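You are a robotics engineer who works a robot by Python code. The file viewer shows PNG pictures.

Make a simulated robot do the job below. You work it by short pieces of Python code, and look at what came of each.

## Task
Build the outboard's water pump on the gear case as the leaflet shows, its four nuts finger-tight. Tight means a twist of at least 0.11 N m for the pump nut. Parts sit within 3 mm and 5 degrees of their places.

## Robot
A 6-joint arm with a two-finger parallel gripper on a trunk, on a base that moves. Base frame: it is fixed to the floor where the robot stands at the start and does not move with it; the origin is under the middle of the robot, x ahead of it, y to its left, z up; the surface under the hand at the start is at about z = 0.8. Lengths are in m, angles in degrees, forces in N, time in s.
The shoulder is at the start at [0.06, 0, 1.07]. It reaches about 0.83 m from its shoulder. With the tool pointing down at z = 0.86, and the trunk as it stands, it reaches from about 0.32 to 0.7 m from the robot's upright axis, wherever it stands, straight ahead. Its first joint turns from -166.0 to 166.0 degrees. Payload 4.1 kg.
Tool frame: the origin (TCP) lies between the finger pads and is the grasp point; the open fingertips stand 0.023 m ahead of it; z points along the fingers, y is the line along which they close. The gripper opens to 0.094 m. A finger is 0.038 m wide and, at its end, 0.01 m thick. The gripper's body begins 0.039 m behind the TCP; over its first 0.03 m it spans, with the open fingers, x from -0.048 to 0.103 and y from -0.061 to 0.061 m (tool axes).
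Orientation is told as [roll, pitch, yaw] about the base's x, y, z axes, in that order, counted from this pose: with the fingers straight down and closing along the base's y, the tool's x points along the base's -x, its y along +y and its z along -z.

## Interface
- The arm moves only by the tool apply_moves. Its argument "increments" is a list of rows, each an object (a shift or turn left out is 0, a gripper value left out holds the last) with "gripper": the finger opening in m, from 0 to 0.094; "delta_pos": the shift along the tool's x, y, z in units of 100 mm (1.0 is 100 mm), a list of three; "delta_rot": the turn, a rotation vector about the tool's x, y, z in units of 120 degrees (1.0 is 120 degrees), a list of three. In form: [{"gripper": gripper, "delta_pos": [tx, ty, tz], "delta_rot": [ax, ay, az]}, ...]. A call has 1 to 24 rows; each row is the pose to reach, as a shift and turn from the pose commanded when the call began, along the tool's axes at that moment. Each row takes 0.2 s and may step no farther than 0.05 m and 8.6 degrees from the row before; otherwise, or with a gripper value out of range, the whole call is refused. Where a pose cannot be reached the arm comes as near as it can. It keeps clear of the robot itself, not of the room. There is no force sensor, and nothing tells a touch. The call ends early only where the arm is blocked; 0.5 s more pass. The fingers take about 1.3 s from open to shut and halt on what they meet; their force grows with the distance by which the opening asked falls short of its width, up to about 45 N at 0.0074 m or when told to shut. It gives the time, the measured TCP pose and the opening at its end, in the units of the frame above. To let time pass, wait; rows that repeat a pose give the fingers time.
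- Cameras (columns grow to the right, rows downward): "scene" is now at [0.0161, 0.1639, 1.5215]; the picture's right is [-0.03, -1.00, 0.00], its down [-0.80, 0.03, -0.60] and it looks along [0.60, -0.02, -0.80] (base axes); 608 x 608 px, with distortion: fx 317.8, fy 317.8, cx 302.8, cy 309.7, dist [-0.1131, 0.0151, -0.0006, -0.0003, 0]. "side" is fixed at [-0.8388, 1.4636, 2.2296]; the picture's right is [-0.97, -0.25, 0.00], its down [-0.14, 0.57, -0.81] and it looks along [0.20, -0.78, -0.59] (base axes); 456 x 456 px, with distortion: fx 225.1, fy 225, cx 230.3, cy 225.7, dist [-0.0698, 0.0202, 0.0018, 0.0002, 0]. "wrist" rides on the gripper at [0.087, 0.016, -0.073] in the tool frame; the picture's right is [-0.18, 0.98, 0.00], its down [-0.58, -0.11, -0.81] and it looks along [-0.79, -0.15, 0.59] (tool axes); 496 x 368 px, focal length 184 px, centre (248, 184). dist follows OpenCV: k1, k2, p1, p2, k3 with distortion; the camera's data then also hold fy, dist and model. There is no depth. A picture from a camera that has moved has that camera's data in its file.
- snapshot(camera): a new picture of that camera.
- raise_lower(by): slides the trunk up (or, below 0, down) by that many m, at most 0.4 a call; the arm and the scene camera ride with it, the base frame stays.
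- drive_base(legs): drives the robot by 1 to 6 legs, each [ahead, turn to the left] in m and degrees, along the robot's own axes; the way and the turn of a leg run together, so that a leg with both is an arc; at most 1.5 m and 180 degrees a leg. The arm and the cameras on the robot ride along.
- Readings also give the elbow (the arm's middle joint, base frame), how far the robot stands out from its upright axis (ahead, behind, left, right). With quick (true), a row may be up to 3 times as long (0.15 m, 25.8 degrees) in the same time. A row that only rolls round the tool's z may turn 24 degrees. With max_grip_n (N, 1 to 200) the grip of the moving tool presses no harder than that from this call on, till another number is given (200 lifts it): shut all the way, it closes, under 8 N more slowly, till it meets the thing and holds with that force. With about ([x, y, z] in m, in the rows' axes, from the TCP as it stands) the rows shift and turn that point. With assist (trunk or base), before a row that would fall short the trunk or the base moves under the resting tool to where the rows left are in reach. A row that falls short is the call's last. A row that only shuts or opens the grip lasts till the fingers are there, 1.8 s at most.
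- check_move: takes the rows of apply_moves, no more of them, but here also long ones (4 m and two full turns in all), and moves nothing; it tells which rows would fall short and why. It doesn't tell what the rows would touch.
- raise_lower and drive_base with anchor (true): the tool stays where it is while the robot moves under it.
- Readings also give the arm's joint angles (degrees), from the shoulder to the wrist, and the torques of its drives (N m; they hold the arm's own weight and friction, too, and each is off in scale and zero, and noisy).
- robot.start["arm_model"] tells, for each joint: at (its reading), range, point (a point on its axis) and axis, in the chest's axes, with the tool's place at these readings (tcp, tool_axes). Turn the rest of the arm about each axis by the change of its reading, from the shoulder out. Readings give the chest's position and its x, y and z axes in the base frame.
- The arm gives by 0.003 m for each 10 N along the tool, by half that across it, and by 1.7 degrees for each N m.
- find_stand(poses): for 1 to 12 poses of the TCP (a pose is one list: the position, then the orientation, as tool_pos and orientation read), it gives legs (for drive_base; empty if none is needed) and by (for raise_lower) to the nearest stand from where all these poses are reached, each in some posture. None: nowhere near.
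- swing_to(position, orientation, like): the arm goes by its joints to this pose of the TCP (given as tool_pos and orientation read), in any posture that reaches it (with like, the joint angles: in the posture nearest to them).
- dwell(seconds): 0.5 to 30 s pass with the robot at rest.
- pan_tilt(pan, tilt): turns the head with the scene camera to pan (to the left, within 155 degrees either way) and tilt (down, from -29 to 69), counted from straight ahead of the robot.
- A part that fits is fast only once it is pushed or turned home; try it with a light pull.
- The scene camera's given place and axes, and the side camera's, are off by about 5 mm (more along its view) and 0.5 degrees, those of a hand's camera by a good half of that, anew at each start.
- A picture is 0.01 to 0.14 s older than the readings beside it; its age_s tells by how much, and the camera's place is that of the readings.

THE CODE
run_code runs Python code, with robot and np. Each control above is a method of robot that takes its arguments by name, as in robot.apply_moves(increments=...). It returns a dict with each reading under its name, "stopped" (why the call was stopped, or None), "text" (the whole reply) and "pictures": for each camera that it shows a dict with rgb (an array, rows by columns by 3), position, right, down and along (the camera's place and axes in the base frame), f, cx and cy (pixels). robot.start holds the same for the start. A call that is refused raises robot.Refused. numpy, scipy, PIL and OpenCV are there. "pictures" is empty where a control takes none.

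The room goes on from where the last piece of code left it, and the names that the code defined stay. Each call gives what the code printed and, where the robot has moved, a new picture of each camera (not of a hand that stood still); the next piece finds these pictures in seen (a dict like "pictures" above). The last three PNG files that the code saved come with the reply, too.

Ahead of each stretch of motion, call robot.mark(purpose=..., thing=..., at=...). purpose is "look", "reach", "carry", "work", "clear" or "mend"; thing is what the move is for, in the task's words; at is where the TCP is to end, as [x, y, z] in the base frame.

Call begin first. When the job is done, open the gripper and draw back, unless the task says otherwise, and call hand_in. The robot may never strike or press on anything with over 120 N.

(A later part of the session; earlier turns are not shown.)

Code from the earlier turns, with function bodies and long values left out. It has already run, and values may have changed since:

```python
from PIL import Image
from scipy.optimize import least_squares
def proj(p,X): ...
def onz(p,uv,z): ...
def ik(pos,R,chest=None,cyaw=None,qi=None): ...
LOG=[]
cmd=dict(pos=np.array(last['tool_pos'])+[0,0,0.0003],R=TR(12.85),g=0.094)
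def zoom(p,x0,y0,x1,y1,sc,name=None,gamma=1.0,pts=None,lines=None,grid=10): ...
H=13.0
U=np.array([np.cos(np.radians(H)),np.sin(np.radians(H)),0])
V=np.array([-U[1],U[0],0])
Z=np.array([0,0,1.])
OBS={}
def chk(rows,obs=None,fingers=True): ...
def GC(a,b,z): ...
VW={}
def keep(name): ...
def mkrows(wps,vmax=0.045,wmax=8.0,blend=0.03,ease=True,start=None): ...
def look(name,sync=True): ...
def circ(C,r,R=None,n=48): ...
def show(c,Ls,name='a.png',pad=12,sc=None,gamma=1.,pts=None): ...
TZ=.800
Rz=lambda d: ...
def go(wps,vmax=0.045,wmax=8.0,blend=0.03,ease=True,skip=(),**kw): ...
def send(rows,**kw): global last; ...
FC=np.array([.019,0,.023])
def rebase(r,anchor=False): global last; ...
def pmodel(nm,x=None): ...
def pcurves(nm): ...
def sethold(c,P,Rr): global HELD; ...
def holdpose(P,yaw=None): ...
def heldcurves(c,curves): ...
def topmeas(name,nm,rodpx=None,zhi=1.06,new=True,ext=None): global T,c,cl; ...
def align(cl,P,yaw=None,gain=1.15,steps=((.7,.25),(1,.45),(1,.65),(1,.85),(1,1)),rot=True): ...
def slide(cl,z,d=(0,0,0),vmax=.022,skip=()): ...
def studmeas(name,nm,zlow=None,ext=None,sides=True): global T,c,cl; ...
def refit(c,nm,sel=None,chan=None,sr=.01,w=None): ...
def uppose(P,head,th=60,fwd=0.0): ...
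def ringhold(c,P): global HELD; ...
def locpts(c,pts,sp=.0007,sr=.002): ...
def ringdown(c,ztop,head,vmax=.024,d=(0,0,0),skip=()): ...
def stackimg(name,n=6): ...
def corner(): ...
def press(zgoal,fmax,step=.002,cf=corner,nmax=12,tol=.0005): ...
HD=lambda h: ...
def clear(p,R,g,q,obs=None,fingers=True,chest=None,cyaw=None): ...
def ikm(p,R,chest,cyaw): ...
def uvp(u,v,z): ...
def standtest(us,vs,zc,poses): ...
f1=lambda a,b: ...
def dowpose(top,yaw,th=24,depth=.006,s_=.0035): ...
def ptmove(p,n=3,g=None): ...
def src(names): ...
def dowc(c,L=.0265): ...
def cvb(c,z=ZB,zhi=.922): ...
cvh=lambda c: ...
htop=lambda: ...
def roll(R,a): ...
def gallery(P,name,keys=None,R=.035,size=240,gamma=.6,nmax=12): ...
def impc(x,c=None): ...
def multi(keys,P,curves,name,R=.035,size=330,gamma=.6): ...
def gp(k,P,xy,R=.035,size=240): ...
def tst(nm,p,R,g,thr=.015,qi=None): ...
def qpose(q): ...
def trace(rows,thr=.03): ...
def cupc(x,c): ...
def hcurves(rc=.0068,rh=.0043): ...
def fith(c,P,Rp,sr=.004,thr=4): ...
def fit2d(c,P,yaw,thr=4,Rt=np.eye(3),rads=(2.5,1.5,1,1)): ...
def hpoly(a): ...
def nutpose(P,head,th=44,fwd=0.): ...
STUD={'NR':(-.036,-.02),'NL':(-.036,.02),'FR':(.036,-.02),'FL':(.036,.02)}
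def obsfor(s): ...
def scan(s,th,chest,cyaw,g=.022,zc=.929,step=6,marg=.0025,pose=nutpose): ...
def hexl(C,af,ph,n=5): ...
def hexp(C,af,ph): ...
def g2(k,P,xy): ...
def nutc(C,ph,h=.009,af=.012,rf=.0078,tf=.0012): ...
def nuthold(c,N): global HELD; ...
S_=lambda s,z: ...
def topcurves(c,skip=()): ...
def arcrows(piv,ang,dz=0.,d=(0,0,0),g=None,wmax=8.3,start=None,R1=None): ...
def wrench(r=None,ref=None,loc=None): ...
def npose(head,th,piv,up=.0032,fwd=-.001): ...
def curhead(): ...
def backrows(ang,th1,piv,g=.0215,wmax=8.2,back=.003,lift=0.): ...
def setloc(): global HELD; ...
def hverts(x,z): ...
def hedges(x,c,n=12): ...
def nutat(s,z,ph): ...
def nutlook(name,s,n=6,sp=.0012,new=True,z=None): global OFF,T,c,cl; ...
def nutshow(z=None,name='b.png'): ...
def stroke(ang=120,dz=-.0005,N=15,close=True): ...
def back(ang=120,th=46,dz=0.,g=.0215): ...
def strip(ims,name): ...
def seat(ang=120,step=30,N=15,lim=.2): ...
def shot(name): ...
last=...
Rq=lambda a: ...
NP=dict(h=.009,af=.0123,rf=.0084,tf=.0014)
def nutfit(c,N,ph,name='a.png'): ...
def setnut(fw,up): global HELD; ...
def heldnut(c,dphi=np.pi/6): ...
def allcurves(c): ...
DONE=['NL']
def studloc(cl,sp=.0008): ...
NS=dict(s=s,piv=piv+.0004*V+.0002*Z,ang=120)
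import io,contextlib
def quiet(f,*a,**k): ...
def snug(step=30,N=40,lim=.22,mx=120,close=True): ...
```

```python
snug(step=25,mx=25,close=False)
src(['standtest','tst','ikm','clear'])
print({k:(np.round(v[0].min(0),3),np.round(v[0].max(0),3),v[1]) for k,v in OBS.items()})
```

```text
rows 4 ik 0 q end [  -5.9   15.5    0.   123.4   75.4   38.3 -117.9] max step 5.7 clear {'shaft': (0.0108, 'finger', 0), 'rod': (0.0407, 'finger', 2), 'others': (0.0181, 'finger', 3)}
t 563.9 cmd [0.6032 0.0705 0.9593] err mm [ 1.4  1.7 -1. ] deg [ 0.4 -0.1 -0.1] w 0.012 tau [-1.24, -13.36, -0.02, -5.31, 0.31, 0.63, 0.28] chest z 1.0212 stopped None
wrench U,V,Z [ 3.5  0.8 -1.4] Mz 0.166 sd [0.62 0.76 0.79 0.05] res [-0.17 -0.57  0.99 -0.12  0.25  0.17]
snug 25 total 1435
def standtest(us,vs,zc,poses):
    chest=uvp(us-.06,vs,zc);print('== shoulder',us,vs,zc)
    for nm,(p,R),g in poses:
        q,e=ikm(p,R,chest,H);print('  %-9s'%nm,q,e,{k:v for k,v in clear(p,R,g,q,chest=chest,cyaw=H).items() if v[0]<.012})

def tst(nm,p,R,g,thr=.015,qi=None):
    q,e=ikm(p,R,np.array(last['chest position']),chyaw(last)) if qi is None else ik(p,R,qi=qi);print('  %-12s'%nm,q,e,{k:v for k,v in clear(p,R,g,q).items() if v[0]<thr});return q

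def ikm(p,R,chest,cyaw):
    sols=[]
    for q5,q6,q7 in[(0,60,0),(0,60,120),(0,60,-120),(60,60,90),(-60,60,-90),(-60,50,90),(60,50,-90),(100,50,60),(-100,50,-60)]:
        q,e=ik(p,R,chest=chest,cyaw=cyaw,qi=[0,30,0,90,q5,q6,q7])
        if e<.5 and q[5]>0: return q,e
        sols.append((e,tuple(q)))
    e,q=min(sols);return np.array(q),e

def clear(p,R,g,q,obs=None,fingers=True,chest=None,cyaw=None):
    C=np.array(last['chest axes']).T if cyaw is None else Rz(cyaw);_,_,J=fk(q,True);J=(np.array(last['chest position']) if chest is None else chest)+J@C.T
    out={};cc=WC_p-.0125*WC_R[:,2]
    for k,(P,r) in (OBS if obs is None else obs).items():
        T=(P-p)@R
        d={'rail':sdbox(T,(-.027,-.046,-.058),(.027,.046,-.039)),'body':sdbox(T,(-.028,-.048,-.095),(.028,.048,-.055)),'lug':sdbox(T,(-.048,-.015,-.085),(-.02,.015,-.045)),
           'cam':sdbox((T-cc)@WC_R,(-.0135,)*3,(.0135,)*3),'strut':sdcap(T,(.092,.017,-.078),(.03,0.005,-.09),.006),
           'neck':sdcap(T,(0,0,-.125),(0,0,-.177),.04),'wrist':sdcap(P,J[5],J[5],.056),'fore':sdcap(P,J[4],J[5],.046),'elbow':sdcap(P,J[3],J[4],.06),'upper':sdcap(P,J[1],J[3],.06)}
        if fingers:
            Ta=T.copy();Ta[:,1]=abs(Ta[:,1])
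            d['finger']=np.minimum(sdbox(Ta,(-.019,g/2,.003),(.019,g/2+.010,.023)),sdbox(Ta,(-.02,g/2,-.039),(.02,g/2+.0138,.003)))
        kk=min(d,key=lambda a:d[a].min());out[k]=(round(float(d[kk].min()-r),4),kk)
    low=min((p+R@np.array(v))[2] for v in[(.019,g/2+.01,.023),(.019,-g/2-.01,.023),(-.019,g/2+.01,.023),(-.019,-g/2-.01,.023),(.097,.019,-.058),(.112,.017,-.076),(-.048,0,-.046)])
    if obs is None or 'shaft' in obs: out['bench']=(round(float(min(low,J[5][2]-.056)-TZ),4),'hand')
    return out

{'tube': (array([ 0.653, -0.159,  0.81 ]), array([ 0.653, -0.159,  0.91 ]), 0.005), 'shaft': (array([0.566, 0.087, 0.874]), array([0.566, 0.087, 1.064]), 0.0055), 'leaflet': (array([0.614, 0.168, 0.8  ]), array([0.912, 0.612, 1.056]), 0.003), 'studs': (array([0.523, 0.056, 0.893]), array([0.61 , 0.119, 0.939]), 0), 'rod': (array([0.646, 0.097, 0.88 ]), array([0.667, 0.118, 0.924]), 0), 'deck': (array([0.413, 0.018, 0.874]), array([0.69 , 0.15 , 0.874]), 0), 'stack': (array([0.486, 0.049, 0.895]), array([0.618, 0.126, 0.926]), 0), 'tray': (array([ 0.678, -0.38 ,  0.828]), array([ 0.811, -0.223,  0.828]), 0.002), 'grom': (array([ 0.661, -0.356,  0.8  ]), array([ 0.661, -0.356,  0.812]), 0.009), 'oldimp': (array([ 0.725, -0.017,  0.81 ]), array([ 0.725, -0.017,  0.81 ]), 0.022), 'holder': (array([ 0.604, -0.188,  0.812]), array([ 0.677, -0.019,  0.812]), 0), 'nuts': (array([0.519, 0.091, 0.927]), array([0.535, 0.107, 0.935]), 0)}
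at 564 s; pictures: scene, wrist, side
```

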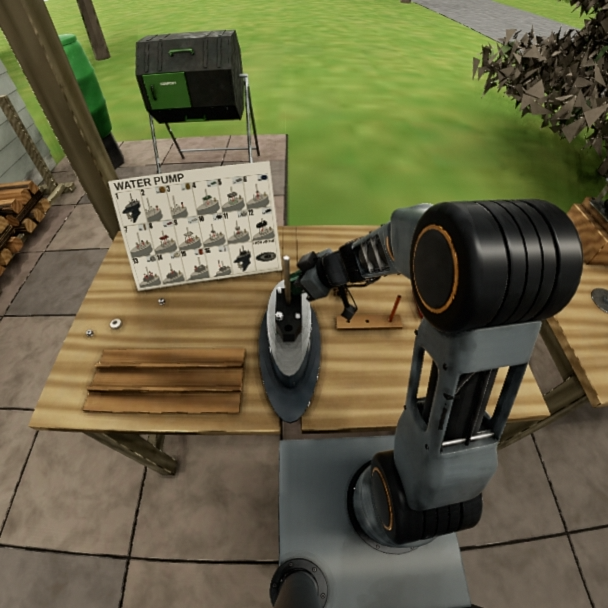

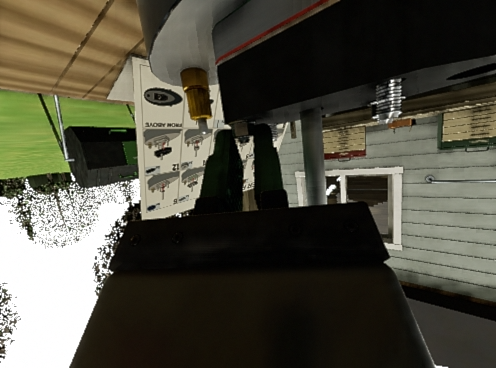

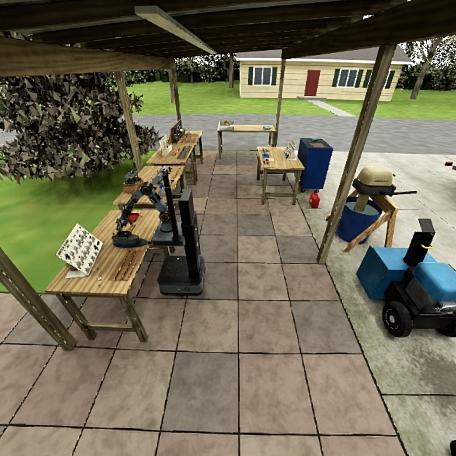

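```python
DONE.append('FR')
OBS['nuts']=(np.vstack([circ(S_(k,z),.008,n=12) for k in DONE for z in(.927,.935)]),0)
sd=seen['side'];print({k:v for k,v in sd.items() if k!='rgb'})
for nm,px in dict(post=(323,262),tractor=(362,300),bucket=(345,240),bin=(310,190),table=(266,205),robot=(182,288)).items():
    P=onz(sd,px,0);print(nm,np.round([P@U,P@V],2))
for us,vs in[(.18,.14),(.165,.14),(.15,.14),(.165,.10),(.165,.17)]:
    chest=uvp(us-.06,vs,1.021)
    print(us,vs,{(k,th):scan(k,th,chest,H,step=4)[0] for k in('FL','NR') for th in(44,46)})
```

```text
{'position': array([-0.8388,  1.4636,  2.2296]), 'right': array([-0.9693, -0.2457,  0.    ]), 'down': array([-0.1443,  0.5692, -0.8094]), 'along': array([ 0.1989, -0.7846, -0.5872]), 'f': 225.1, 'cx': 230.3, 'cy': 225.7, 'fy': 225.0, 'dist': array([-0.0698,  0.0202,  0.0018,  0.0002,  0.    ]), 'model': 'radial', 'age_s': 0.044}
post [-1.73 -0.64]
tractor [-2.01 -0.01]
bucket [-2.23 -1.13]
bin [-2.12 -2.84]
table [-1.09 -2.16]
robot [ 0.14 -0.14]
0.18 0.14 {('FL', 44): [(-92, -64, 28), (-28, 28, 56), (48, 92, 44)], ('FL', 46): [(-96, -64, 32), (-32, 32, 64), (44, 96, 52)], ('NR', 44): [(-92, -72, 20), (-28, 28, 56), (48, 84, 36), (92, 92, 0)], ('NR', 46): [(-96, -72, 24), (-44, -44, 0), (-32, 32, 64), (44, 88, 44), (96, 96, 0)]}
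0.165 0.14 {('FL', 44): [(-92, -64, 28), (-28, 28, 56), (48, 92, 44)], ('FL', 46): [(-96, -64, 32), (-32, 32, 64), (44, 96, 52)], ('NR', 44): [(-92, -72, 20), (-28, 28, 56), (48, 88, 40)], ('NR', 46): [(-96, -72, 24), (-44, -44, 0), (-32, 32, 64), (44, 88, 44), (96, 96, 0)]}
0.15 0.14 {('FL', 44): [(-92, -64, 28), (-28, 28, 56), (48, 92, 44)], ('FL', 46): [(-96, -76, 20), (-24, 32, 56), (44, 96, 52)], ('NR', 44): [(-92, -72, 20), (-28, 28, 56), (48, 88, 40)], ('NR', 46): [(-96, -72, 24), (-44, -44, 0), (-32, 32, 64), (44, 88, 44), (96, 96, 0)]}
0.165 0.1 {('FL', 44): [(-92, -60, 32), (-28, 28, 56), (48, 92, 44)], ('FL', 46): [(-96, -60, 36), (-28, 32, 60), (44, 96, 52)], ('NR', 44): [(-92, -68, 24), (-28, 28, 56), (48, 92, 44)], ('NR', 46): [(-96, -64, 32), (-32, 32, 64), (44, 92, 48)]}
0.165 0.17 {('FL', 44): [(-92, -68, 24), (-28, 28, 56), (48, 92, 44)], ('FL', 46): [(-96, -76, 20), (-28, 32, 60), (44, 96, 52)], ('NR', 44): [(-92, -76, 16), (-28, 28, 56), (48, 84, 36), (92, 92, 0)], ('NR', 46): [(-96, -76, 20), (-48, -44, 4), (-32, 32, 64), (44, 84, 40), (92, 96, 4)]}
at 564 s; pictures: none, as the robot has not moved
```

```python
for us,vs in[(.17,.14),(.16,.12),(.17,.10),(.17,.07)]:
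    chest=uvp(us-.06,vs,1.021)
    print(us,vs,{(k,th):scan(k,th,chest,H,step=4,g=.0145)[0] for k in('FL','NR') for th in(44,46)})
N1=np.array([.458,.605,.8035]);N2=np.array([.599,.4587,.8035]);SL=np.array([.503,.549,.802]);GR=np.array([.661,-.356,.814]);TU=np.array([.653,-.159,.895])
for us,vs in[(.17,.14),(.17,.10)]:
    poses=[('n2 %d'%h,nutpose(N2,h,44),.022) for h in(9,69,129,-51)]+[('n1 %d'%h,nutpose(N1,h,44),.022) for h in(15,45,75,105,135)]
    poses+=[('sl %d'%h,uppose(SL,h,60),.04) for h in(20,35,75,90)]
    poses+=[('gr %d'%h,nutpose(GR,h,44),.03) for h in(-60,-45,-30,-15)]+[('tu %d'%h,nutpose(TU,h,44),.02) for h in(-45,-30,-15)]
    poses+=[('nose %d'%h,nutpose(GC(-.063,0,.929),H+h,44),.02) for h in(-45,-20,0)]+[('tuin %d'%h,nutpose(GC(-.063,0,1.0),H+h,44),.01) for h in(-45,-20,0)]
    standtest(us,vs,1.021,poses)
```

```text
0.17 0.14 {('FL', 44): [(-92, -64, 28), (-32, 92, 124)], ('FL', 46): [(-96, -64, 32), (-32, 96, 128)], ('NR', 44): [(-92, -72, 20), (-40, 88, 128)], ('NR', 46): [(-96, -72, 24), (-44, 88, 132), (96, 96, 0)]}
0.16 0.12 {('FL', 44): [(-92, -60, 32), (-32, 92, 124)], ('FL', 46): [(-96, -60, 36), (-32, 96, 128)], ('NR', 44): [(-92, -72, 20), (-40, 88, 128)], ('NR', 46): [(-96, -68, 28), (-40, 92, 132)]}
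0.17 0.1 {('FL', 44): [(-92, -60, 32), (-28, 92, 120)], ('FL', 46): [(-96, -60, 36), (-28, 96, 124)], ('NR', 44): [(-92, -68, 24), (-36, 92, 128)], ('NR', 46): [(-96, -64, 32), (-40, 92, 132)]}
0.17 0.07 {('FL', 44): [(-92, -56, 36), (-24, 92, 116)], ('FL', 46): [(-96, -56, 40), (-24, 96, 120)], ('NR', 44): [(-92, -64, 28), (-32, 92, 124)], ('NR', 46): [(-96, -60, 36), (-36, 96, 132)]}
== shoulder 0.17 0.14 1.021
  n2 9      [ -25.3   40.8    0.   109.2 -116.2   22.   139.6] 0.0 {'bench': (0.0035, 'hand')}
  n2 69     [  -9.2   43.     0.   104.4   91.2   30.6 -129.2] 0.0 {'bench': (0.0035, 'hand')}
  n2 129    [  -6.5   60.4    0.    68.5   42.7   74.5 -130.6] 0.0 {'leaflet': (0.0118, 'rail'), 'bench': (0.0035, 'hand')}
  n2 -51    [-32.2  55.    0.   79.4 -50.8  63.1 127.1] 0.0 {'bench': (0.0035, 'hand')}
  n1 15     [-50.5  42.5   0.  105.4 -91.2  31.2 130.2] 0.0 {'bench': (0.0035, 'hand')}
  n1 45     [ -43.    39.     0.   112.9 -154.    17.1  162.7] 0.0 {'bench': (0.0035, 'hand')}
  n1 75     [ -34.3   40.1    0.   110.7  119.2   22.  -142.1] 0.0 {'bench': (0.0035, 'hand')}
  n1 105    [ -28.5   45.4    0.    99.4   75.1   40.2 -126.6] 0.0 {'bench': (0.0035, 'hand')}
  n1 135    [ -27.2   53.9    0.    81.6   51.6   62.  -127.8] 0.0 {'bench': (0.0035, 'hand')}
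  sl 20     [ -43.6   43.     0.   117.8 -134.1   45.4  -15.8] 0.0 {'bench': (0.002, 'hand')}
  sl 35     [ -37.7   41.6    0.   121.7 -160.8   44.    -6.3] 0.0 {'bench': (0.002, 'hand')}
  sl 75     [-21.1  43.6   0.  116.3 127.6  46.1  18.3] 0.0 {'bench': (0.002, 'hand')}
  sl 90     [-17.3  46.5   0.  109.  103.9  50.6  27.8] 0.0 {'bench': (0.002, 'hand')}
  gr -60    [ 54.9  71.4   0.   44.6 -30.7  24.5  41.3] 0.0 {'grom': (0.0061, 'finger')}
  gr -45    [57.9 69.9  0.  47.6  0.6 18.5 -0.7] 0.0 {'grom': (0.0061, 'finger')}
  gr -30    [ 60.9  71.5   0.   44.4  31.2  24.8 -42.2] 0.0 {'tray': (0.0117, 'finger'), 'grom': (0.0061, 'finger')}
  gr -15    [ 63.5  77.4   0.   32.8  40.3  39.  -60.8] 0.0 {'grom': (0.0061, 'finger')}
  tu -45    [ 42.3  37.1   0.   94.3 -62.6  12.   73.3] 0.0 {'tube': (0.005, 'finger')}
  tu -30    [ 46.1  36.6   0.   95.2  29.7   4.8 -32.1] 0.0 {'tube': (0.005, 'finger')}
  tu -15    [ 49.7  37.7   0.   93.3  65.3  16.7 -80.7] 0.0 {'tube': (0.005, 'finger')}
  nose -45  [  19.8   -0.3    0.   143.4 -103.2   17.7  122.6] 0.0 {'studs': (0.0094, 'finger'), 'stack': (0.0033, 'finger'), 'nuts': (0.0052, 'finger')}
  nose -20  [  31.5   -1.4    0.   144.6  129.4   10.4 -138.3] 0.0 {'studs': (0.0064, 'finger'), 'stack': (0.0033, 'finger'), 'nuts': (0.0052, 'finger')}
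  nose 0    [  39.9    1.7    0.   141.    88.5   26.5 -119.3] 0.0 {'studs': (0.0089, 'finger'), 'stack': (0.0035, 'finger'), 'nuts': (0.0091, 'finger')}
  tuin -45  [ 19.8 -10.8   0.  138.5 -58.1  20.4  75.1] 0.0 {}
  tuin -20  [ 31.5 -12.    0.  139.6  42.   12.  -49.7] 0.0 {}
  tuin 0    [ 39.9  -8.4   0.  136.3  61.6  30.4 -89. ] 0.0 {}
== shoulder 0.17 0.1 1.021
  n2 9      [ -30.    42.8    0.   104.7 -104.9   23.4  131.7] 0.0 {'bench': (0.0035, 'hand')}
  n2 69     [ -14.2   43.9    0.   102.4   93.6   27.9 -127.2] 0.0 {'bench': (0.0035, 'hand')}
  n2 129    [ -10.4   61.5    0.    66.3   44.2   73.2 -127.5] 0.0 {'leaflet': (0.0118, 'rail'), 'bench': (0.0035, 'hand')}
  n2 -51    [-35.6  58.7   0.   71.9 -47.9  67.5 125.8] 0.0 {'bench': (0.0035, 'hand')}
  n1 15     [-53.6  46.2   0.   97.6 -82.2  33.1 122.6] 0.0 {'bench': (0.0035, 'hand')}
  n1 45     [ -46.8   42.1    0.   106.3 -138.5   15.2  150. ] 0.0 {'bench': (0.0035, 'hand')}
  n1 75     [ -38.5   42.7    0.   105.1  118.6   18.7 -137.6] 0.0 {'bench': (0.0035, 'hand')}
  n1 105    [ -32.6   47.9    0.    94.1   74.4   38.5 -121.3] 0.0 {'bench': (0.0035, 'hand')}
  n1 135    [ -30.9   57.     0.    75.4   51.9   61.9 -123.1] 0.0 {'bench': (0.0035, 'hand')}
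  sl 20     [ -47.6   45.4    0.   111.5 -126.5   44.   -21.3] 0.0 {'bench': (0.002, 'hand')}
  sl 35     [ -42.3   43.6    0.   116.2 -153.5   41.4  -10.2] 0.0 {'bench': (0.002, 'hand')}
  sl 75     [-26.4  44.9   0.  112.8 132.   43.3  19. ] 0.0 {'bench': (0.002, 'hand')}
  sl 90     [-22.3  47.8   0.  105.8 107.3  48.1  29.3] 0.0 {'bench': (0.002, 'hand')}
  gr -60    [ 52.7  63.    0.   61.1 -46.   19.2  59. ] 0.0 {'grom': (0.0061, 'finger')}
  gr -45    [55.8 61.7  0.  63.7 -6.8 10.6  8. ] 0.0 {'grom': (0.0061, 'finger')}
  gr -30    [ 59.   62.6   0.   62.   42.5  16.8 -53.1] 0.0 {'tray': (0.0117, 'finger'), 'grom': (0.0061, 'finger')}
  gr -15    [ 61.8  65.8   0.   55.7  51.3  30.  -73.2] 0.0 {'grom': (0.0061, 'finger')}
  tu -45    [ 38.6  33.3   0.  101.1 -76.5  13.4  90.1] 0.0 {'tube': (0.005, 'finger')}
  tu -30    [ 42.6  32.6   0.  102.4  -0.7   1.    0.7] 0.0 {'tube': (0.005, 'finger')}
  tu -15    [ 46.6  33.3   0.  101.1  76.6  13.4 -90.1] 0.0 {'tube': (0.005, 'finger')}
  nose -45  [ 11.3  -2.1   0.  145.4 -94.9  22.8 120.9] 0.0 {'studs': (0.0094, 'finger'), 'stack': (0.0033, 'finger'), 'nuts': (0.0052, 'finger')}
  nose -20  [  23.4   -4.1    0.   147.   159.9    6.9 -162.5] 4.8 {'studs': (0.0064, 'finger'), 'stack': (0.0033, 'finger'), 'nuts': (0.0052, 'finger')}
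  nose 0    [  33.    -2.2    0.   145.5   95.6   22.3 -121.1] 0.0 {'studs': (0.0089, 'finger'), 'stack': (0.0035, 'finger'), 'nuts': (0.0091, 'finger')}
  tuin -45  [ 11.3 -12.9   0.  140.4 -60.5  26.3  83.3] 0.0 {}
  tuin -20  [ 23.4 -15.7   0.  142.8  14.9   9.2 -17.1] 0.0 {}
  tuin 0    [ 33.  -13.    0.  140.5  60.3  25.8 -82.7] 0.0 {}
at 564 s; pictures: none, as the robot has not moved
```

```python
sc=seen['scene']
for nm,px in dict(footL=(172,470),footL2=(160,472)).items():
    P=onz(sc,px,0);print(nm,np.round([P@U,P@V],3))
for nm,px in dict(cornerL=(30,428),cornerR=(549,417)).items():
    P=onz(sc,px,.8);print(nm,np.round([P@U,P@V],3))
print(last['text'])
def simlegs(x,y,h,legs,n=12):
    out=[]
    for d,t in legs:
        for i in range(n):
            hm=np.radians(h+t/n/2);x+=d/n*np.cos(hm);y+=d/n*np.sin(hm);h+=t/n;out.append((x,y,h))
    return np.array(out)
bx,by,bh=last['robot x, y, heading']
tg=uvp(.105,.13,0)
def fl(z):
    o=simlegs(bx,by,bh,[(-.52,0),(z[0],z[1]),(z[0],H-bh-z[1])])[-1];return [o[0]-tg[0],o[1]-tg[1]]
z=least_squares(fl,[.3,70]).x;LEGS=[(-.52,0),(z[0],z[1]),(z[0],H-bh-z[1])];print(LEGS)
h=curhead();print(h-H)
Pout=GC(.03,-.085,.985)
wps=[npose(h,46,NS['piv']+.012*Z-.010*Rz(h)@[1,0,0])+(.022,),nutpose(Pout,69,44)+(.022,)]
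rows=[(cmd['pos'].copy(),cmd['R'].copy(),.022)]+mkrows(wps,vmax=.03,blend=.01);chk(rows,{k:v for k,v in OBS.items() if k not in('nuts','studs')})
p,R,g=rows[-1];q,_=ik(p,R,qi=last['joint angles']);best={}
for x,y,hh in simlegs(bx,by,bh,LEGS):
    Rr=Rz(hh-bh);o0=np.array([bx,by,0]);o=np.array([x,y,0])
    for k,v in clear(o+Rr@(p-o0),Rr@R,g,q,chest=o+Rr@(np.array(last['chest position'])-o0),cyaw=hh).items():
        if k not in best or v[0]<best[k][0]: best[k]=v
print(best)
o=simlegs(bx,by,bh,LEGS);print('platform corner max u',max(((np.array([x,y,0])+Rz(hh)@[.17,sy*.2,0])@U) for x,y,hh in o[6:] for sy in(1,-1)))
```

```text
footL [0.378 0.511]
footL2 [0.368 0.564]
cornerL [0.319 0.557]
cornerR [ 0.324 -0.617]
time: 563.9
tool_pos: [0.6046, 0.0722, 0.9583]
orientation: [0.0, -46.4, 75.5]
gripper_width: 0.012
joint angles: [-5.7, 15.8, 0.0, 123.2, 75.9, 38.4, -118.4]
joint torques: [-1.24, -13.36, -0.02, -5.31, 0.31, 0.63, 0.28]
elbow: [0.3396, -0.1342, 1.3135]
joints allow a turn about the tool's z of: [290.0, -50.0]
trunk travel left (down, up): [-0.451, 0.139]
robot x, y, heading: [0.1702, -0.1893, 13.4]
stands out: [0.524, 0.255, 0.277, 0.268]
chest position: [0.1668, -0.1875, 1.0212]
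chest axes: [[0.9729, 0.2313, -0.0004], [-0.2313, 0.9729, -0.0002], [0.0004, 0.0003, 1.0]]
head pan, tilt: [-1.9, 53.1]
[(-0.52, 0), (np.float64(0.32804827759012334), np.float64(70.1612628618177)), (np.float64(0.32804827759012334), np.float64(-70.92776429947777))]
62.99999999999996
rows 8 ik 0 q end [   2.2    5.8    0.   123.7   61.4   42.1 -102.6] max step 5.4 clear {'shaft': (0.0097, 'finger', 0), 'rod': (0.0389, 'finger', 0), 'stack': (0.004, 'finger', 0)}
{'tube': (0.1552, 'rail'), 'shaft': (0.048, 'finger'), 'leaflet': (0.2186, 'finger'), 'studs': (0.0681, 'finger'), 'rod': (0.1325, 'finger'), 'deck': (0.1122, 'finger'), 'stack': (0.0744, 'finger'), 'tray': (0.2519, 'cam'), 'grom': (0.3156, 'cam'), 'oldimp': (0.1983, 'finger'), 'holder': (0.1752, 'finger'), 'nuts': (0.0877, 'finger'), 'bench': (0.185, 'hand')}
platform corner max u 0.275
at 564 s; pictures: none, as the robot has not moved
```

```python
robot.mark(purpose='clear',thing='pump nut on the far right stud',at=list(rows[-1][0]))
send(rows)
p2=nutpose(N2+.08*Z,69,44)[0]
robot.mark(purpose='reach',thing='third pump nut',at=list(nutpose(N2,69,44)[0]))
old=dict(last)
r=robot.drive_base(legs=[[float(a),float(b)] for a,b in LEGS]);rebase(r)
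bx,by,bh=r['robot x, y, heading'];print('base uv',np.array([bx,by,0])@U,np.array([bx,by,0])@V,bh);print(r['text'])
```

```text
t 566.0 cmd [0.6133 0.0089 1.0147] err mm [ 0.6 -0.3 -1. ] deg [ 0.3 -0.   0.2] w 0.022 tau [-0.98, -10.36, -0.05, -7.32, 0.52, 0.28, 0.11] chest z 1.0212 stopped None
t 575.6 tool [0.5412, 0.3215, 1.0127] [-0.1, -44.2, 66.4] cmd ori [  0.   -44.    66.68] chest [0.0856, 0.1455, 1.0224] 11.05 q [2.6, 5.9, 0.0, 124.0, 62.2, 41.9, -103.4] stopped None
base uv 0.11546816437787334 0.12240916230088507 11.1
time: 575.6
tool_pos: [0.5412, 0.3215, 1.0127]
orientation: [-0.1, -44.2, 66.4]
gripper_width: 0.022
joint angles: [2.6, 5.9, 0.0, 124.0, 62.2, 41.9, -103.4]
joint torques: [-1.02, -10.72, 0.19, -6.81, 0.52, 0.25, 0.1]
elbow: [0.2123, 0.1661, 1.3267]
trunk travel left (down, up): [-0.451, 0.139]
robot x, y, heading: [0.0859, 0.1447, 11.1]
stands out: [0.515, 0.255, 0.276, 0.268]
chest position: [0.0856, 0.1455, 1.0224]
chest axes: [[0.9815, 0.1917, 0.0], [-0.1917, 0.9815, 0.0], [0.0, 0.0001, 1.0]]
head pan, tilt: [-1.9, 53.1]
cut short: leg 3
at 576 s; pictures: scene, wrist, side
```

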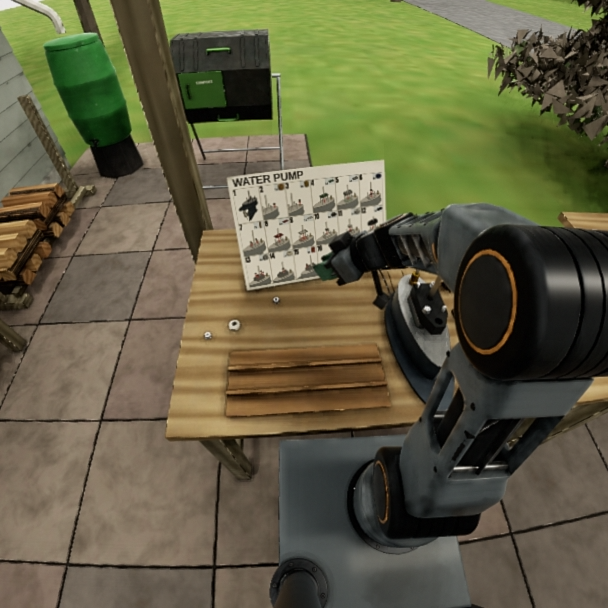

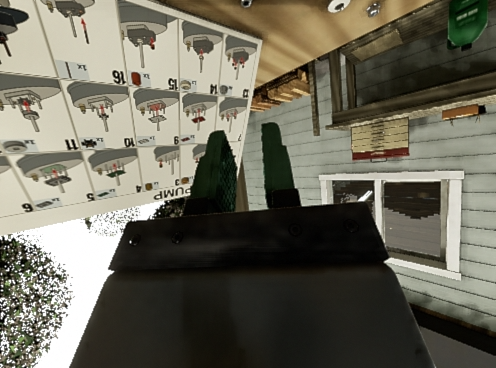

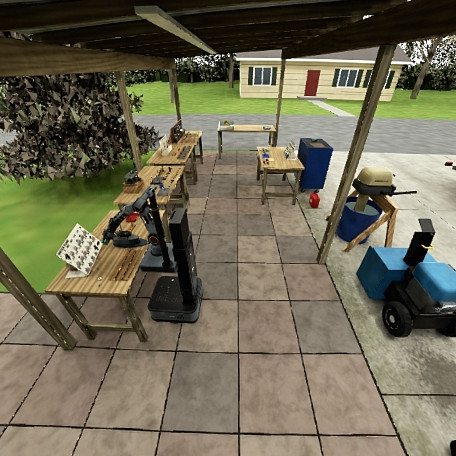

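```python
print({k:v for k,v in r.items() if k not in('text','pictures')})
sc=seen['scene'];keep('st1','scene') if False else None
L=[circ(N1*[1,1,0]+.809*Z,.007),circ(N2*[1,1,0]+.809*Z,.007),circ(SL*[1,1,0]+.809*Z,.016),np.array([[.614,.555,.8],[.767,.168,.8]]),np.array([uvp(.331,-.6,.8),uvp(.331,.55,.8)])]+[circ(S_(k,.939),.004) for k in STUD]
zoom(sc,150,230,470,460,3,None,lines=[(proj(sc,np.array(l)),1) for l in L]).save('a.png')
for nm,px,z in(('n1',(208,335),.805),('sl',(235,325),.805),('n2',(276,299.5),.805)): print(nm,onz(sc,px,z))
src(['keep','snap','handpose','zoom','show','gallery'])
```

```text
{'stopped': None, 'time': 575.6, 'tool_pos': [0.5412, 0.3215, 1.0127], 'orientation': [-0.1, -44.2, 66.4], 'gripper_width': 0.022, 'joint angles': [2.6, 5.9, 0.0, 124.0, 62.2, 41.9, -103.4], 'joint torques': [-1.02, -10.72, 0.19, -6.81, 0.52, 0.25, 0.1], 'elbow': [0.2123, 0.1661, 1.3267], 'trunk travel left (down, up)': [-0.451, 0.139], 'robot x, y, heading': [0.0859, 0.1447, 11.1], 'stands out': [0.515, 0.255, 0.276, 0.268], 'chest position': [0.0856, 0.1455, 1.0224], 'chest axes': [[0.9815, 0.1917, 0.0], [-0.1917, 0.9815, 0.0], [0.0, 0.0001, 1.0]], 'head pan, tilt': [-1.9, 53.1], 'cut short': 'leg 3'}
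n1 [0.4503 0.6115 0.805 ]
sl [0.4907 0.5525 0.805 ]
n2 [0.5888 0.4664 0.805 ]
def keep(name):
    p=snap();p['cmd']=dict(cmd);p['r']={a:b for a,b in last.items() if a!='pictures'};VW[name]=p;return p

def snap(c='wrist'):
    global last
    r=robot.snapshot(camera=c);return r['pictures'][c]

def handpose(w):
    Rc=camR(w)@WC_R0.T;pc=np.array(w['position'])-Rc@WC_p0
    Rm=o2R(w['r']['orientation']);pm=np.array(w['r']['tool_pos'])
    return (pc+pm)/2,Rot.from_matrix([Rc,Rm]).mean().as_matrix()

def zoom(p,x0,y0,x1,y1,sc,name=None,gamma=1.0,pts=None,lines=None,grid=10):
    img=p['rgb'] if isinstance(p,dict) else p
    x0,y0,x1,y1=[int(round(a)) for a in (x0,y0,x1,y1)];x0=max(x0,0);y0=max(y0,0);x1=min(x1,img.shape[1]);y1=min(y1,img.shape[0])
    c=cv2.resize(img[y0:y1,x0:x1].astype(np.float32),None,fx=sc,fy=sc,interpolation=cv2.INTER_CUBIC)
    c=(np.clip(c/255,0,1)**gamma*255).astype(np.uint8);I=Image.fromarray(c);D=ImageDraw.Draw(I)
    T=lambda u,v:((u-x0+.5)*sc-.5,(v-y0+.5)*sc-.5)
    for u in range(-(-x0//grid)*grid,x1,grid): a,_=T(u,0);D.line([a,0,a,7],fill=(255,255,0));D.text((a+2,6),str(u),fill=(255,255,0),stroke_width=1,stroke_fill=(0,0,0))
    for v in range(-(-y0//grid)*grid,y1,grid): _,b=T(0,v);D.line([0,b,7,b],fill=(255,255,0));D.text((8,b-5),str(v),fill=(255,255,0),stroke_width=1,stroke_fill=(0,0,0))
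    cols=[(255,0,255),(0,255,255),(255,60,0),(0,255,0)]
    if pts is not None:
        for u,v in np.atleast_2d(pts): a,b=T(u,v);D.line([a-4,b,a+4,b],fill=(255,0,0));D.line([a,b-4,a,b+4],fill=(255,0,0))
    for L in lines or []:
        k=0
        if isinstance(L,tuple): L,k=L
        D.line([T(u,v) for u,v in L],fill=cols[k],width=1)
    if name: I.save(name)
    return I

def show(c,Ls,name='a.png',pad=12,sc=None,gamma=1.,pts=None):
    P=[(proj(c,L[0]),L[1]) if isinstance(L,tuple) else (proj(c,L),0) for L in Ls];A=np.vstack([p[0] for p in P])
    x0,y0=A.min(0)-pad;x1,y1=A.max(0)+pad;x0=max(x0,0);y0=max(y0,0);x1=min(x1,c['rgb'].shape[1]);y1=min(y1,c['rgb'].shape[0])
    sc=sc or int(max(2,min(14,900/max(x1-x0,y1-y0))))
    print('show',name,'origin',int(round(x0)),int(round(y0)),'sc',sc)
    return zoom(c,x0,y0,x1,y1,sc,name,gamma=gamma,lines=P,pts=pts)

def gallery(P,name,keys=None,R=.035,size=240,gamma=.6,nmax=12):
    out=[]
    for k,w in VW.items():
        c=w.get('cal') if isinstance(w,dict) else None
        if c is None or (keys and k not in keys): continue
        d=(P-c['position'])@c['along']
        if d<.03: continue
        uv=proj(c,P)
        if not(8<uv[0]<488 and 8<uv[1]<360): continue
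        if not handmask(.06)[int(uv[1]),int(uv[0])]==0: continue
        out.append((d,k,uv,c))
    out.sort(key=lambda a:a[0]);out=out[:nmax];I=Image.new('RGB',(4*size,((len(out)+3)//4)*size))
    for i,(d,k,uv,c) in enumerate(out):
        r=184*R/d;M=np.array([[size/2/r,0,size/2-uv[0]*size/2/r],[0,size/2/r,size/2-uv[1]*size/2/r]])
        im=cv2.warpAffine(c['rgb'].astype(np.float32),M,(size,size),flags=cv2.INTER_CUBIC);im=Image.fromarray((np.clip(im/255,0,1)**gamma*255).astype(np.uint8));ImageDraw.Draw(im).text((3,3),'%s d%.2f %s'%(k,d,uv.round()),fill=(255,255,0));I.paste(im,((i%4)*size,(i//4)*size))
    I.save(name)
at 576 s; pictures: a.png
```

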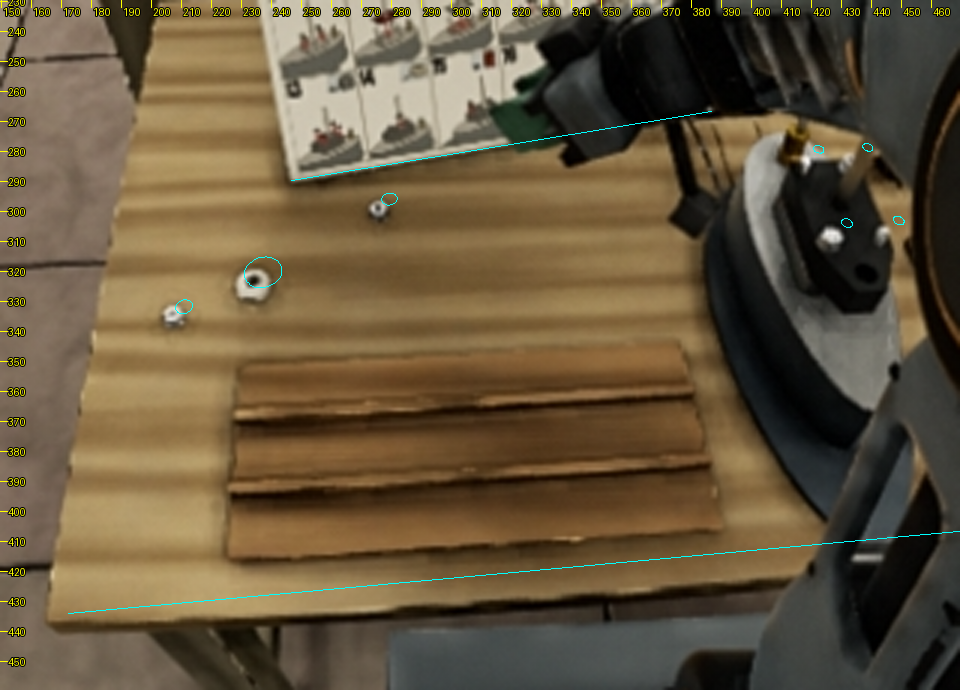

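```python
robot.mark(purpose='reach',thing='third pump nut',at=list(nutpose(N2,69,44)[0]))
go([nutpose(N2+.06*Z,69,44,-.04)+(.022,),nutpose(N2+.022*Z,69,44,-.015)+(.022,)],vmax=.04)
c=look('n2a');c=stackimg('n2a',4)
show(c,nutc(N2,np.radians(39),**NP),'a.png',pad=25,gamma=.8);print(NP)
```

```text
rows 10 ik 0 q end [ -11.9   38.6    0.   108.    90.7   30.  -127.6] max step 5.6 clear {'leaflet': (0.0469, 'finger', 9), 'bench': (0.0255, 'hand', 9)}
t 577.8 cmd [0.5928 0.4425 0.8552] err mm [ 1.8 -0.3  0.7] deg [ 0.   0.  -0.4] w 0.022 tau [-0.93, -17.1, -0.02, -5.54, 0.42, 0.55, 0.08] chest z 1.0224 stopped None
look n2a true-cmd mm [ 1.9 -1.   0.7] deg [ 0.04  0.03 -0.43]
show a.png origin 206 58 sc 11
{'h': 0.009, 'af': 0.0123, 'rf': 0.0084, 'tf': 0.0014}
at 578 s; pictures: scene, wrist, side, a.png
```

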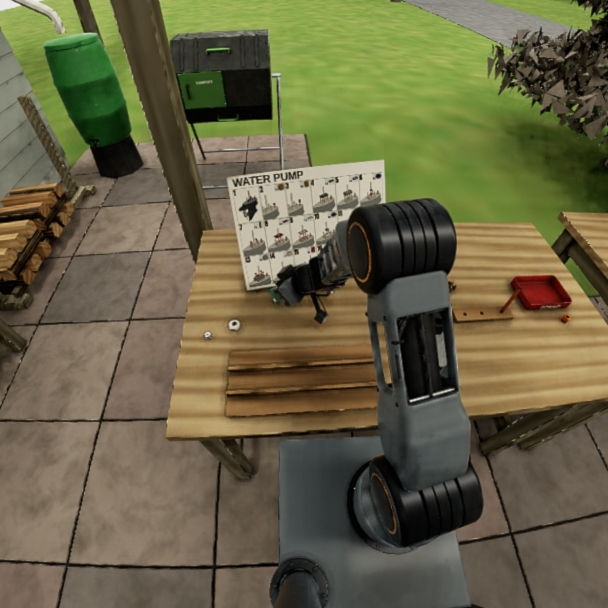

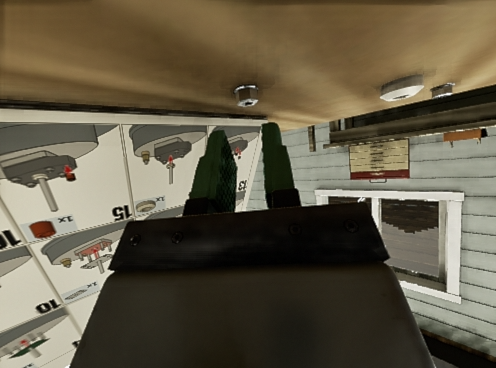

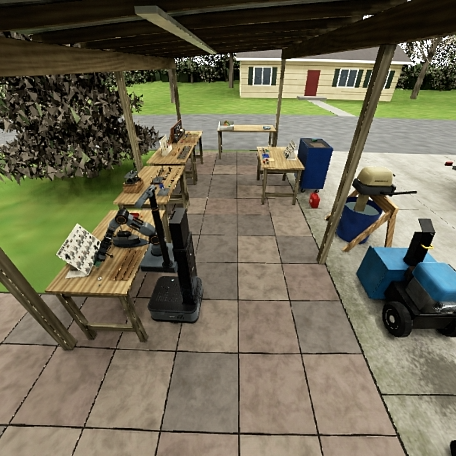

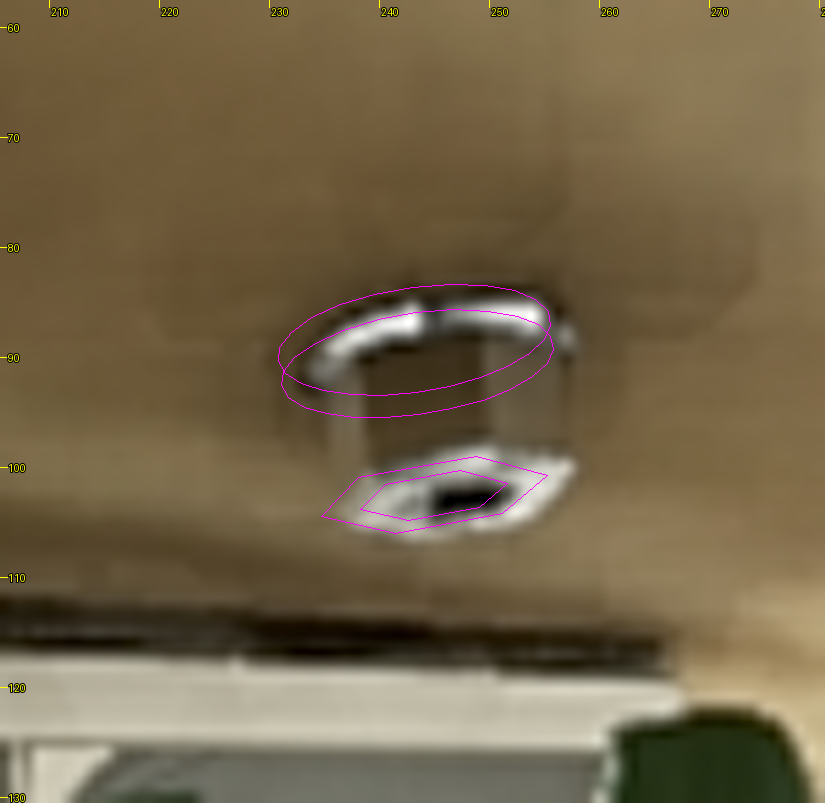

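```python
x2=nutfit(c,N2+.001*Rz(69)@[0,1,0],np.radians(39));print((np.r_[x2[:2],0]-N2)@Rz(69))
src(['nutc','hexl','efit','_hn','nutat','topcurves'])
```

```text
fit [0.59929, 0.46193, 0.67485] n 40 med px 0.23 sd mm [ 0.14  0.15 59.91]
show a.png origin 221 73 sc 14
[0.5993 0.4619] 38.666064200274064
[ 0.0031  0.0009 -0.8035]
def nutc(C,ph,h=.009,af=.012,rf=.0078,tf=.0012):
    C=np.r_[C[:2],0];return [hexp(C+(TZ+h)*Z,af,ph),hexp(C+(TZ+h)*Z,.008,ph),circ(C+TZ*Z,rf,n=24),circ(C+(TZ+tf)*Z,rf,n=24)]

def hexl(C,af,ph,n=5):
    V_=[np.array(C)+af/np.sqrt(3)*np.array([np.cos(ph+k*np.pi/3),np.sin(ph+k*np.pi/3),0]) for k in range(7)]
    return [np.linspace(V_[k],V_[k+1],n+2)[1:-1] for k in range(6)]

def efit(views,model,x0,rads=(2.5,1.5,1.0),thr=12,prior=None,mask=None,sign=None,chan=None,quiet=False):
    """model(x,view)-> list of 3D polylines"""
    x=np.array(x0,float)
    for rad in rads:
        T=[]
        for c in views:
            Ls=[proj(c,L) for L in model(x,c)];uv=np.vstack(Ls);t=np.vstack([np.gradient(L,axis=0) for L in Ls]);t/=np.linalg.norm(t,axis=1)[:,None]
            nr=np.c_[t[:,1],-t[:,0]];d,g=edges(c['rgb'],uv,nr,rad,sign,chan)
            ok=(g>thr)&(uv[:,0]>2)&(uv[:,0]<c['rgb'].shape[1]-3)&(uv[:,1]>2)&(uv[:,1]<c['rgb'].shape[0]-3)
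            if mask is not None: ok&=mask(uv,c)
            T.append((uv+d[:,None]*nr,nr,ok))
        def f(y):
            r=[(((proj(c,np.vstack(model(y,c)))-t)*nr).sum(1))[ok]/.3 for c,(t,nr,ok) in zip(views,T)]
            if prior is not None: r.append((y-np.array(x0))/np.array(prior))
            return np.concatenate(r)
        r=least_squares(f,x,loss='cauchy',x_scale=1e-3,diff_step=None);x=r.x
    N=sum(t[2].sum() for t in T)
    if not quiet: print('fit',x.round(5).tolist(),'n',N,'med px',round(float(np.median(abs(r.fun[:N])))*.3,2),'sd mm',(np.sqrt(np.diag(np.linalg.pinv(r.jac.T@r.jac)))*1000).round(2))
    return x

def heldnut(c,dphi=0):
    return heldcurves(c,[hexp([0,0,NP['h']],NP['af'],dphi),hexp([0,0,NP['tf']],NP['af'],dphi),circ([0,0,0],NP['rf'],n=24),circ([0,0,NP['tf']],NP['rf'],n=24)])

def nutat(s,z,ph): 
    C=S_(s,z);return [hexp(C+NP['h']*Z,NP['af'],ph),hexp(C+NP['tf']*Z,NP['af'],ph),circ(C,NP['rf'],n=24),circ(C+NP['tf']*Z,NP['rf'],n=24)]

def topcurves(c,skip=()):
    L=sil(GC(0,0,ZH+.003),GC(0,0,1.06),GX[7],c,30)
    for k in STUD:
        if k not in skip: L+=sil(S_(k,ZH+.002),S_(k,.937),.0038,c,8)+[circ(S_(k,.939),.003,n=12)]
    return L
at 578 s; pictures: a.png
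```

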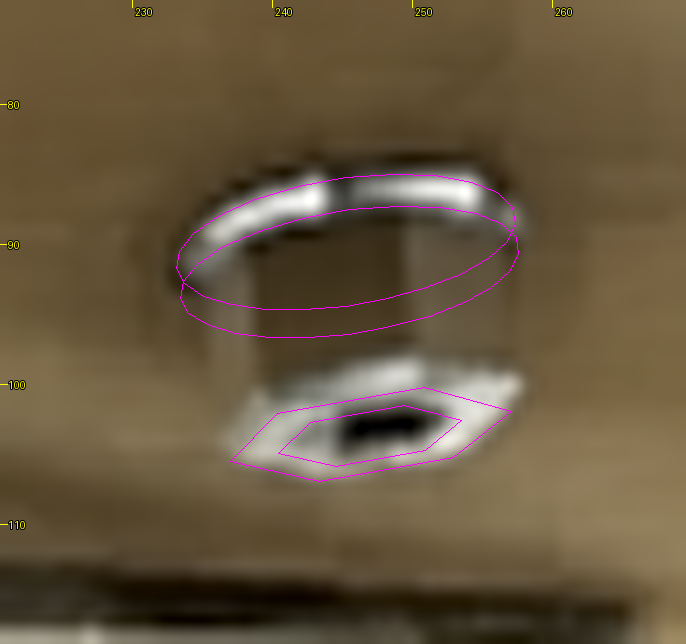

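```python
HD=71;NN=N2+Rz(69)@[.0015,.0006,0]
go([nutpose(NN+.008*Z,HD,44,-.004)+(.022,),nutpose(NN,HD,44,-.001)+(.022,)],vmax=.012)
c=look('n2b',sync=False);c=stackimg('n2b',4)
x2=nutfit(c,NN,np.radians(41));print((np.r_[x2[:2],TZ]-(c['hp']+c['hR']@FC))@Rz(HD))
```

```text
rows 7 ik 0 q end [ -13.    43.3    0.   104.1   91.3   30.5 -129.1] max step 1.6 clear {'leaflet': (0.0266, 'finger', 6), 'bench': (0.0035, 'hand', 6)}
t 579.4 cmd [0.5979 0.4572 0.8332] err mm [ 0.3  1.3 -0.5] deg [ 0.   0.  -0.1] w 0.022 tau [-0.83, -17.87, -0.08, -5.73, 0.26, 0.56, 0.15] chest z 1.0224 stopped None
look n2b true-cmd mm [-0.6  1.  -0.5] deg [-0.01  0.01 -0.  ]
fit [0.60125, 0.46502, 0.64185] n 34 med px 0.24 sd mm [  0.19   0.32 177.57]
show a.png origin 215 107 sc 14
[0.6013 0.465 ] 36.77555164698932
[ 0.0054 -0.0016 -0.003 ]
at 579 s; pictures: scene, wrist, side, a.png
```

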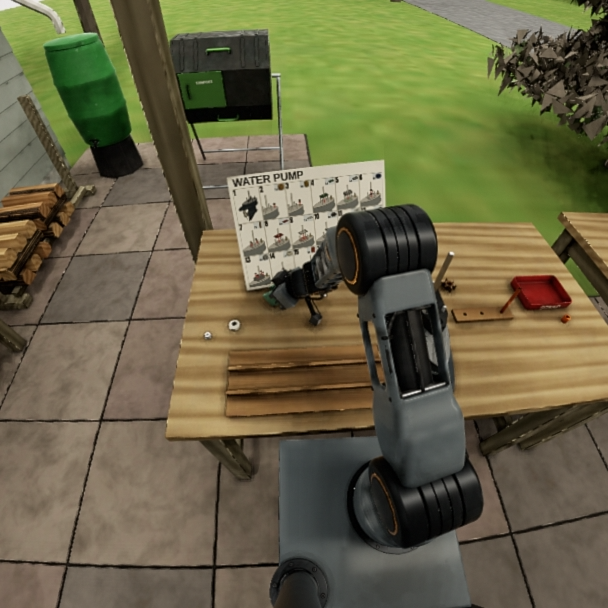

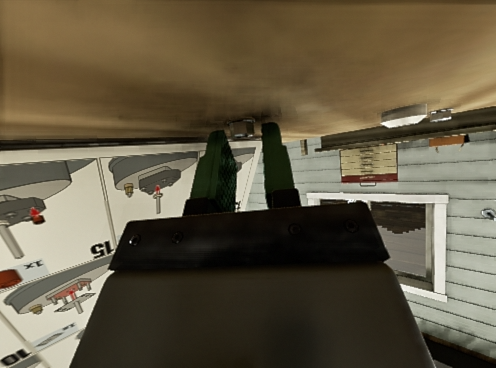

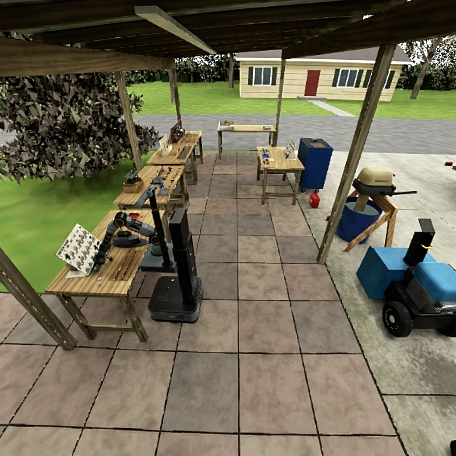

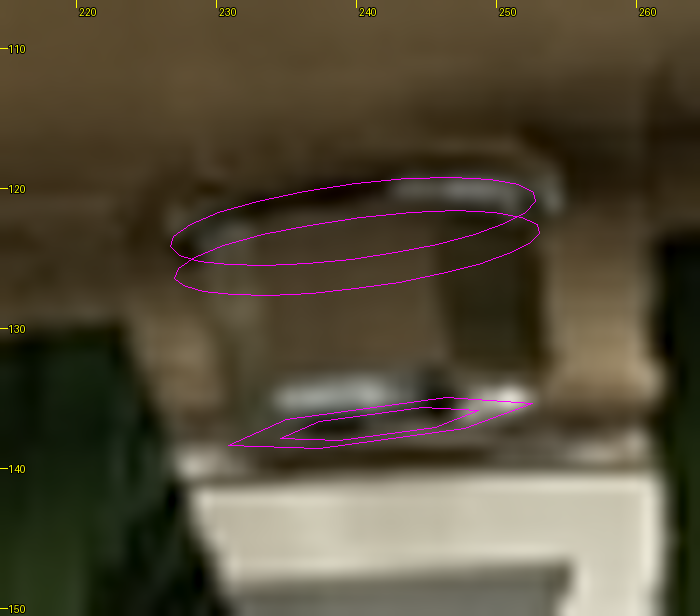

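```python
p=cmd['pos']+.0015*Rz(HD)@[1,0,0];R=cmd['R'].copy()
send([(p,R,.022),(p,R,0)],max_grip_n=22)
c=look('n2c',sync=False);c=stackimg('n2c',4)
I=Image.new('RGB',(3*480,456))
for i,k in enumerate(['n2c','fr2','fr4']): I.paste(zoom(VW[k]['cal'],222,106,262,144,12,None,gamma=.55),(480*i,0))
I.save('a.png');print('corner',c['hp']+c['hR']@FC,(N2-(c['hp']+c['hR']@FC))@Rz(HD))
```

```text
t 580.5 cmd [0.5984 0.4586 0.8332] err mm [-1.7  2.2  1.1] deg [-0.1  0.   0.1] w 0.0123 tau [-0.98, -18.15, -0.03, -5.64, 0.32, 0.53, 0.1] chest z 1.0224 stopped None
look n2c true-cmd mm [-1.4  1.7  1.1] deg [-0.1   0.01  0.08]
corner [0.5977 0.4625 0.8046] [-0.0032 -0.0024 -0.0011]
at 581 s; pictures: scene, wrist, side, a.png
```

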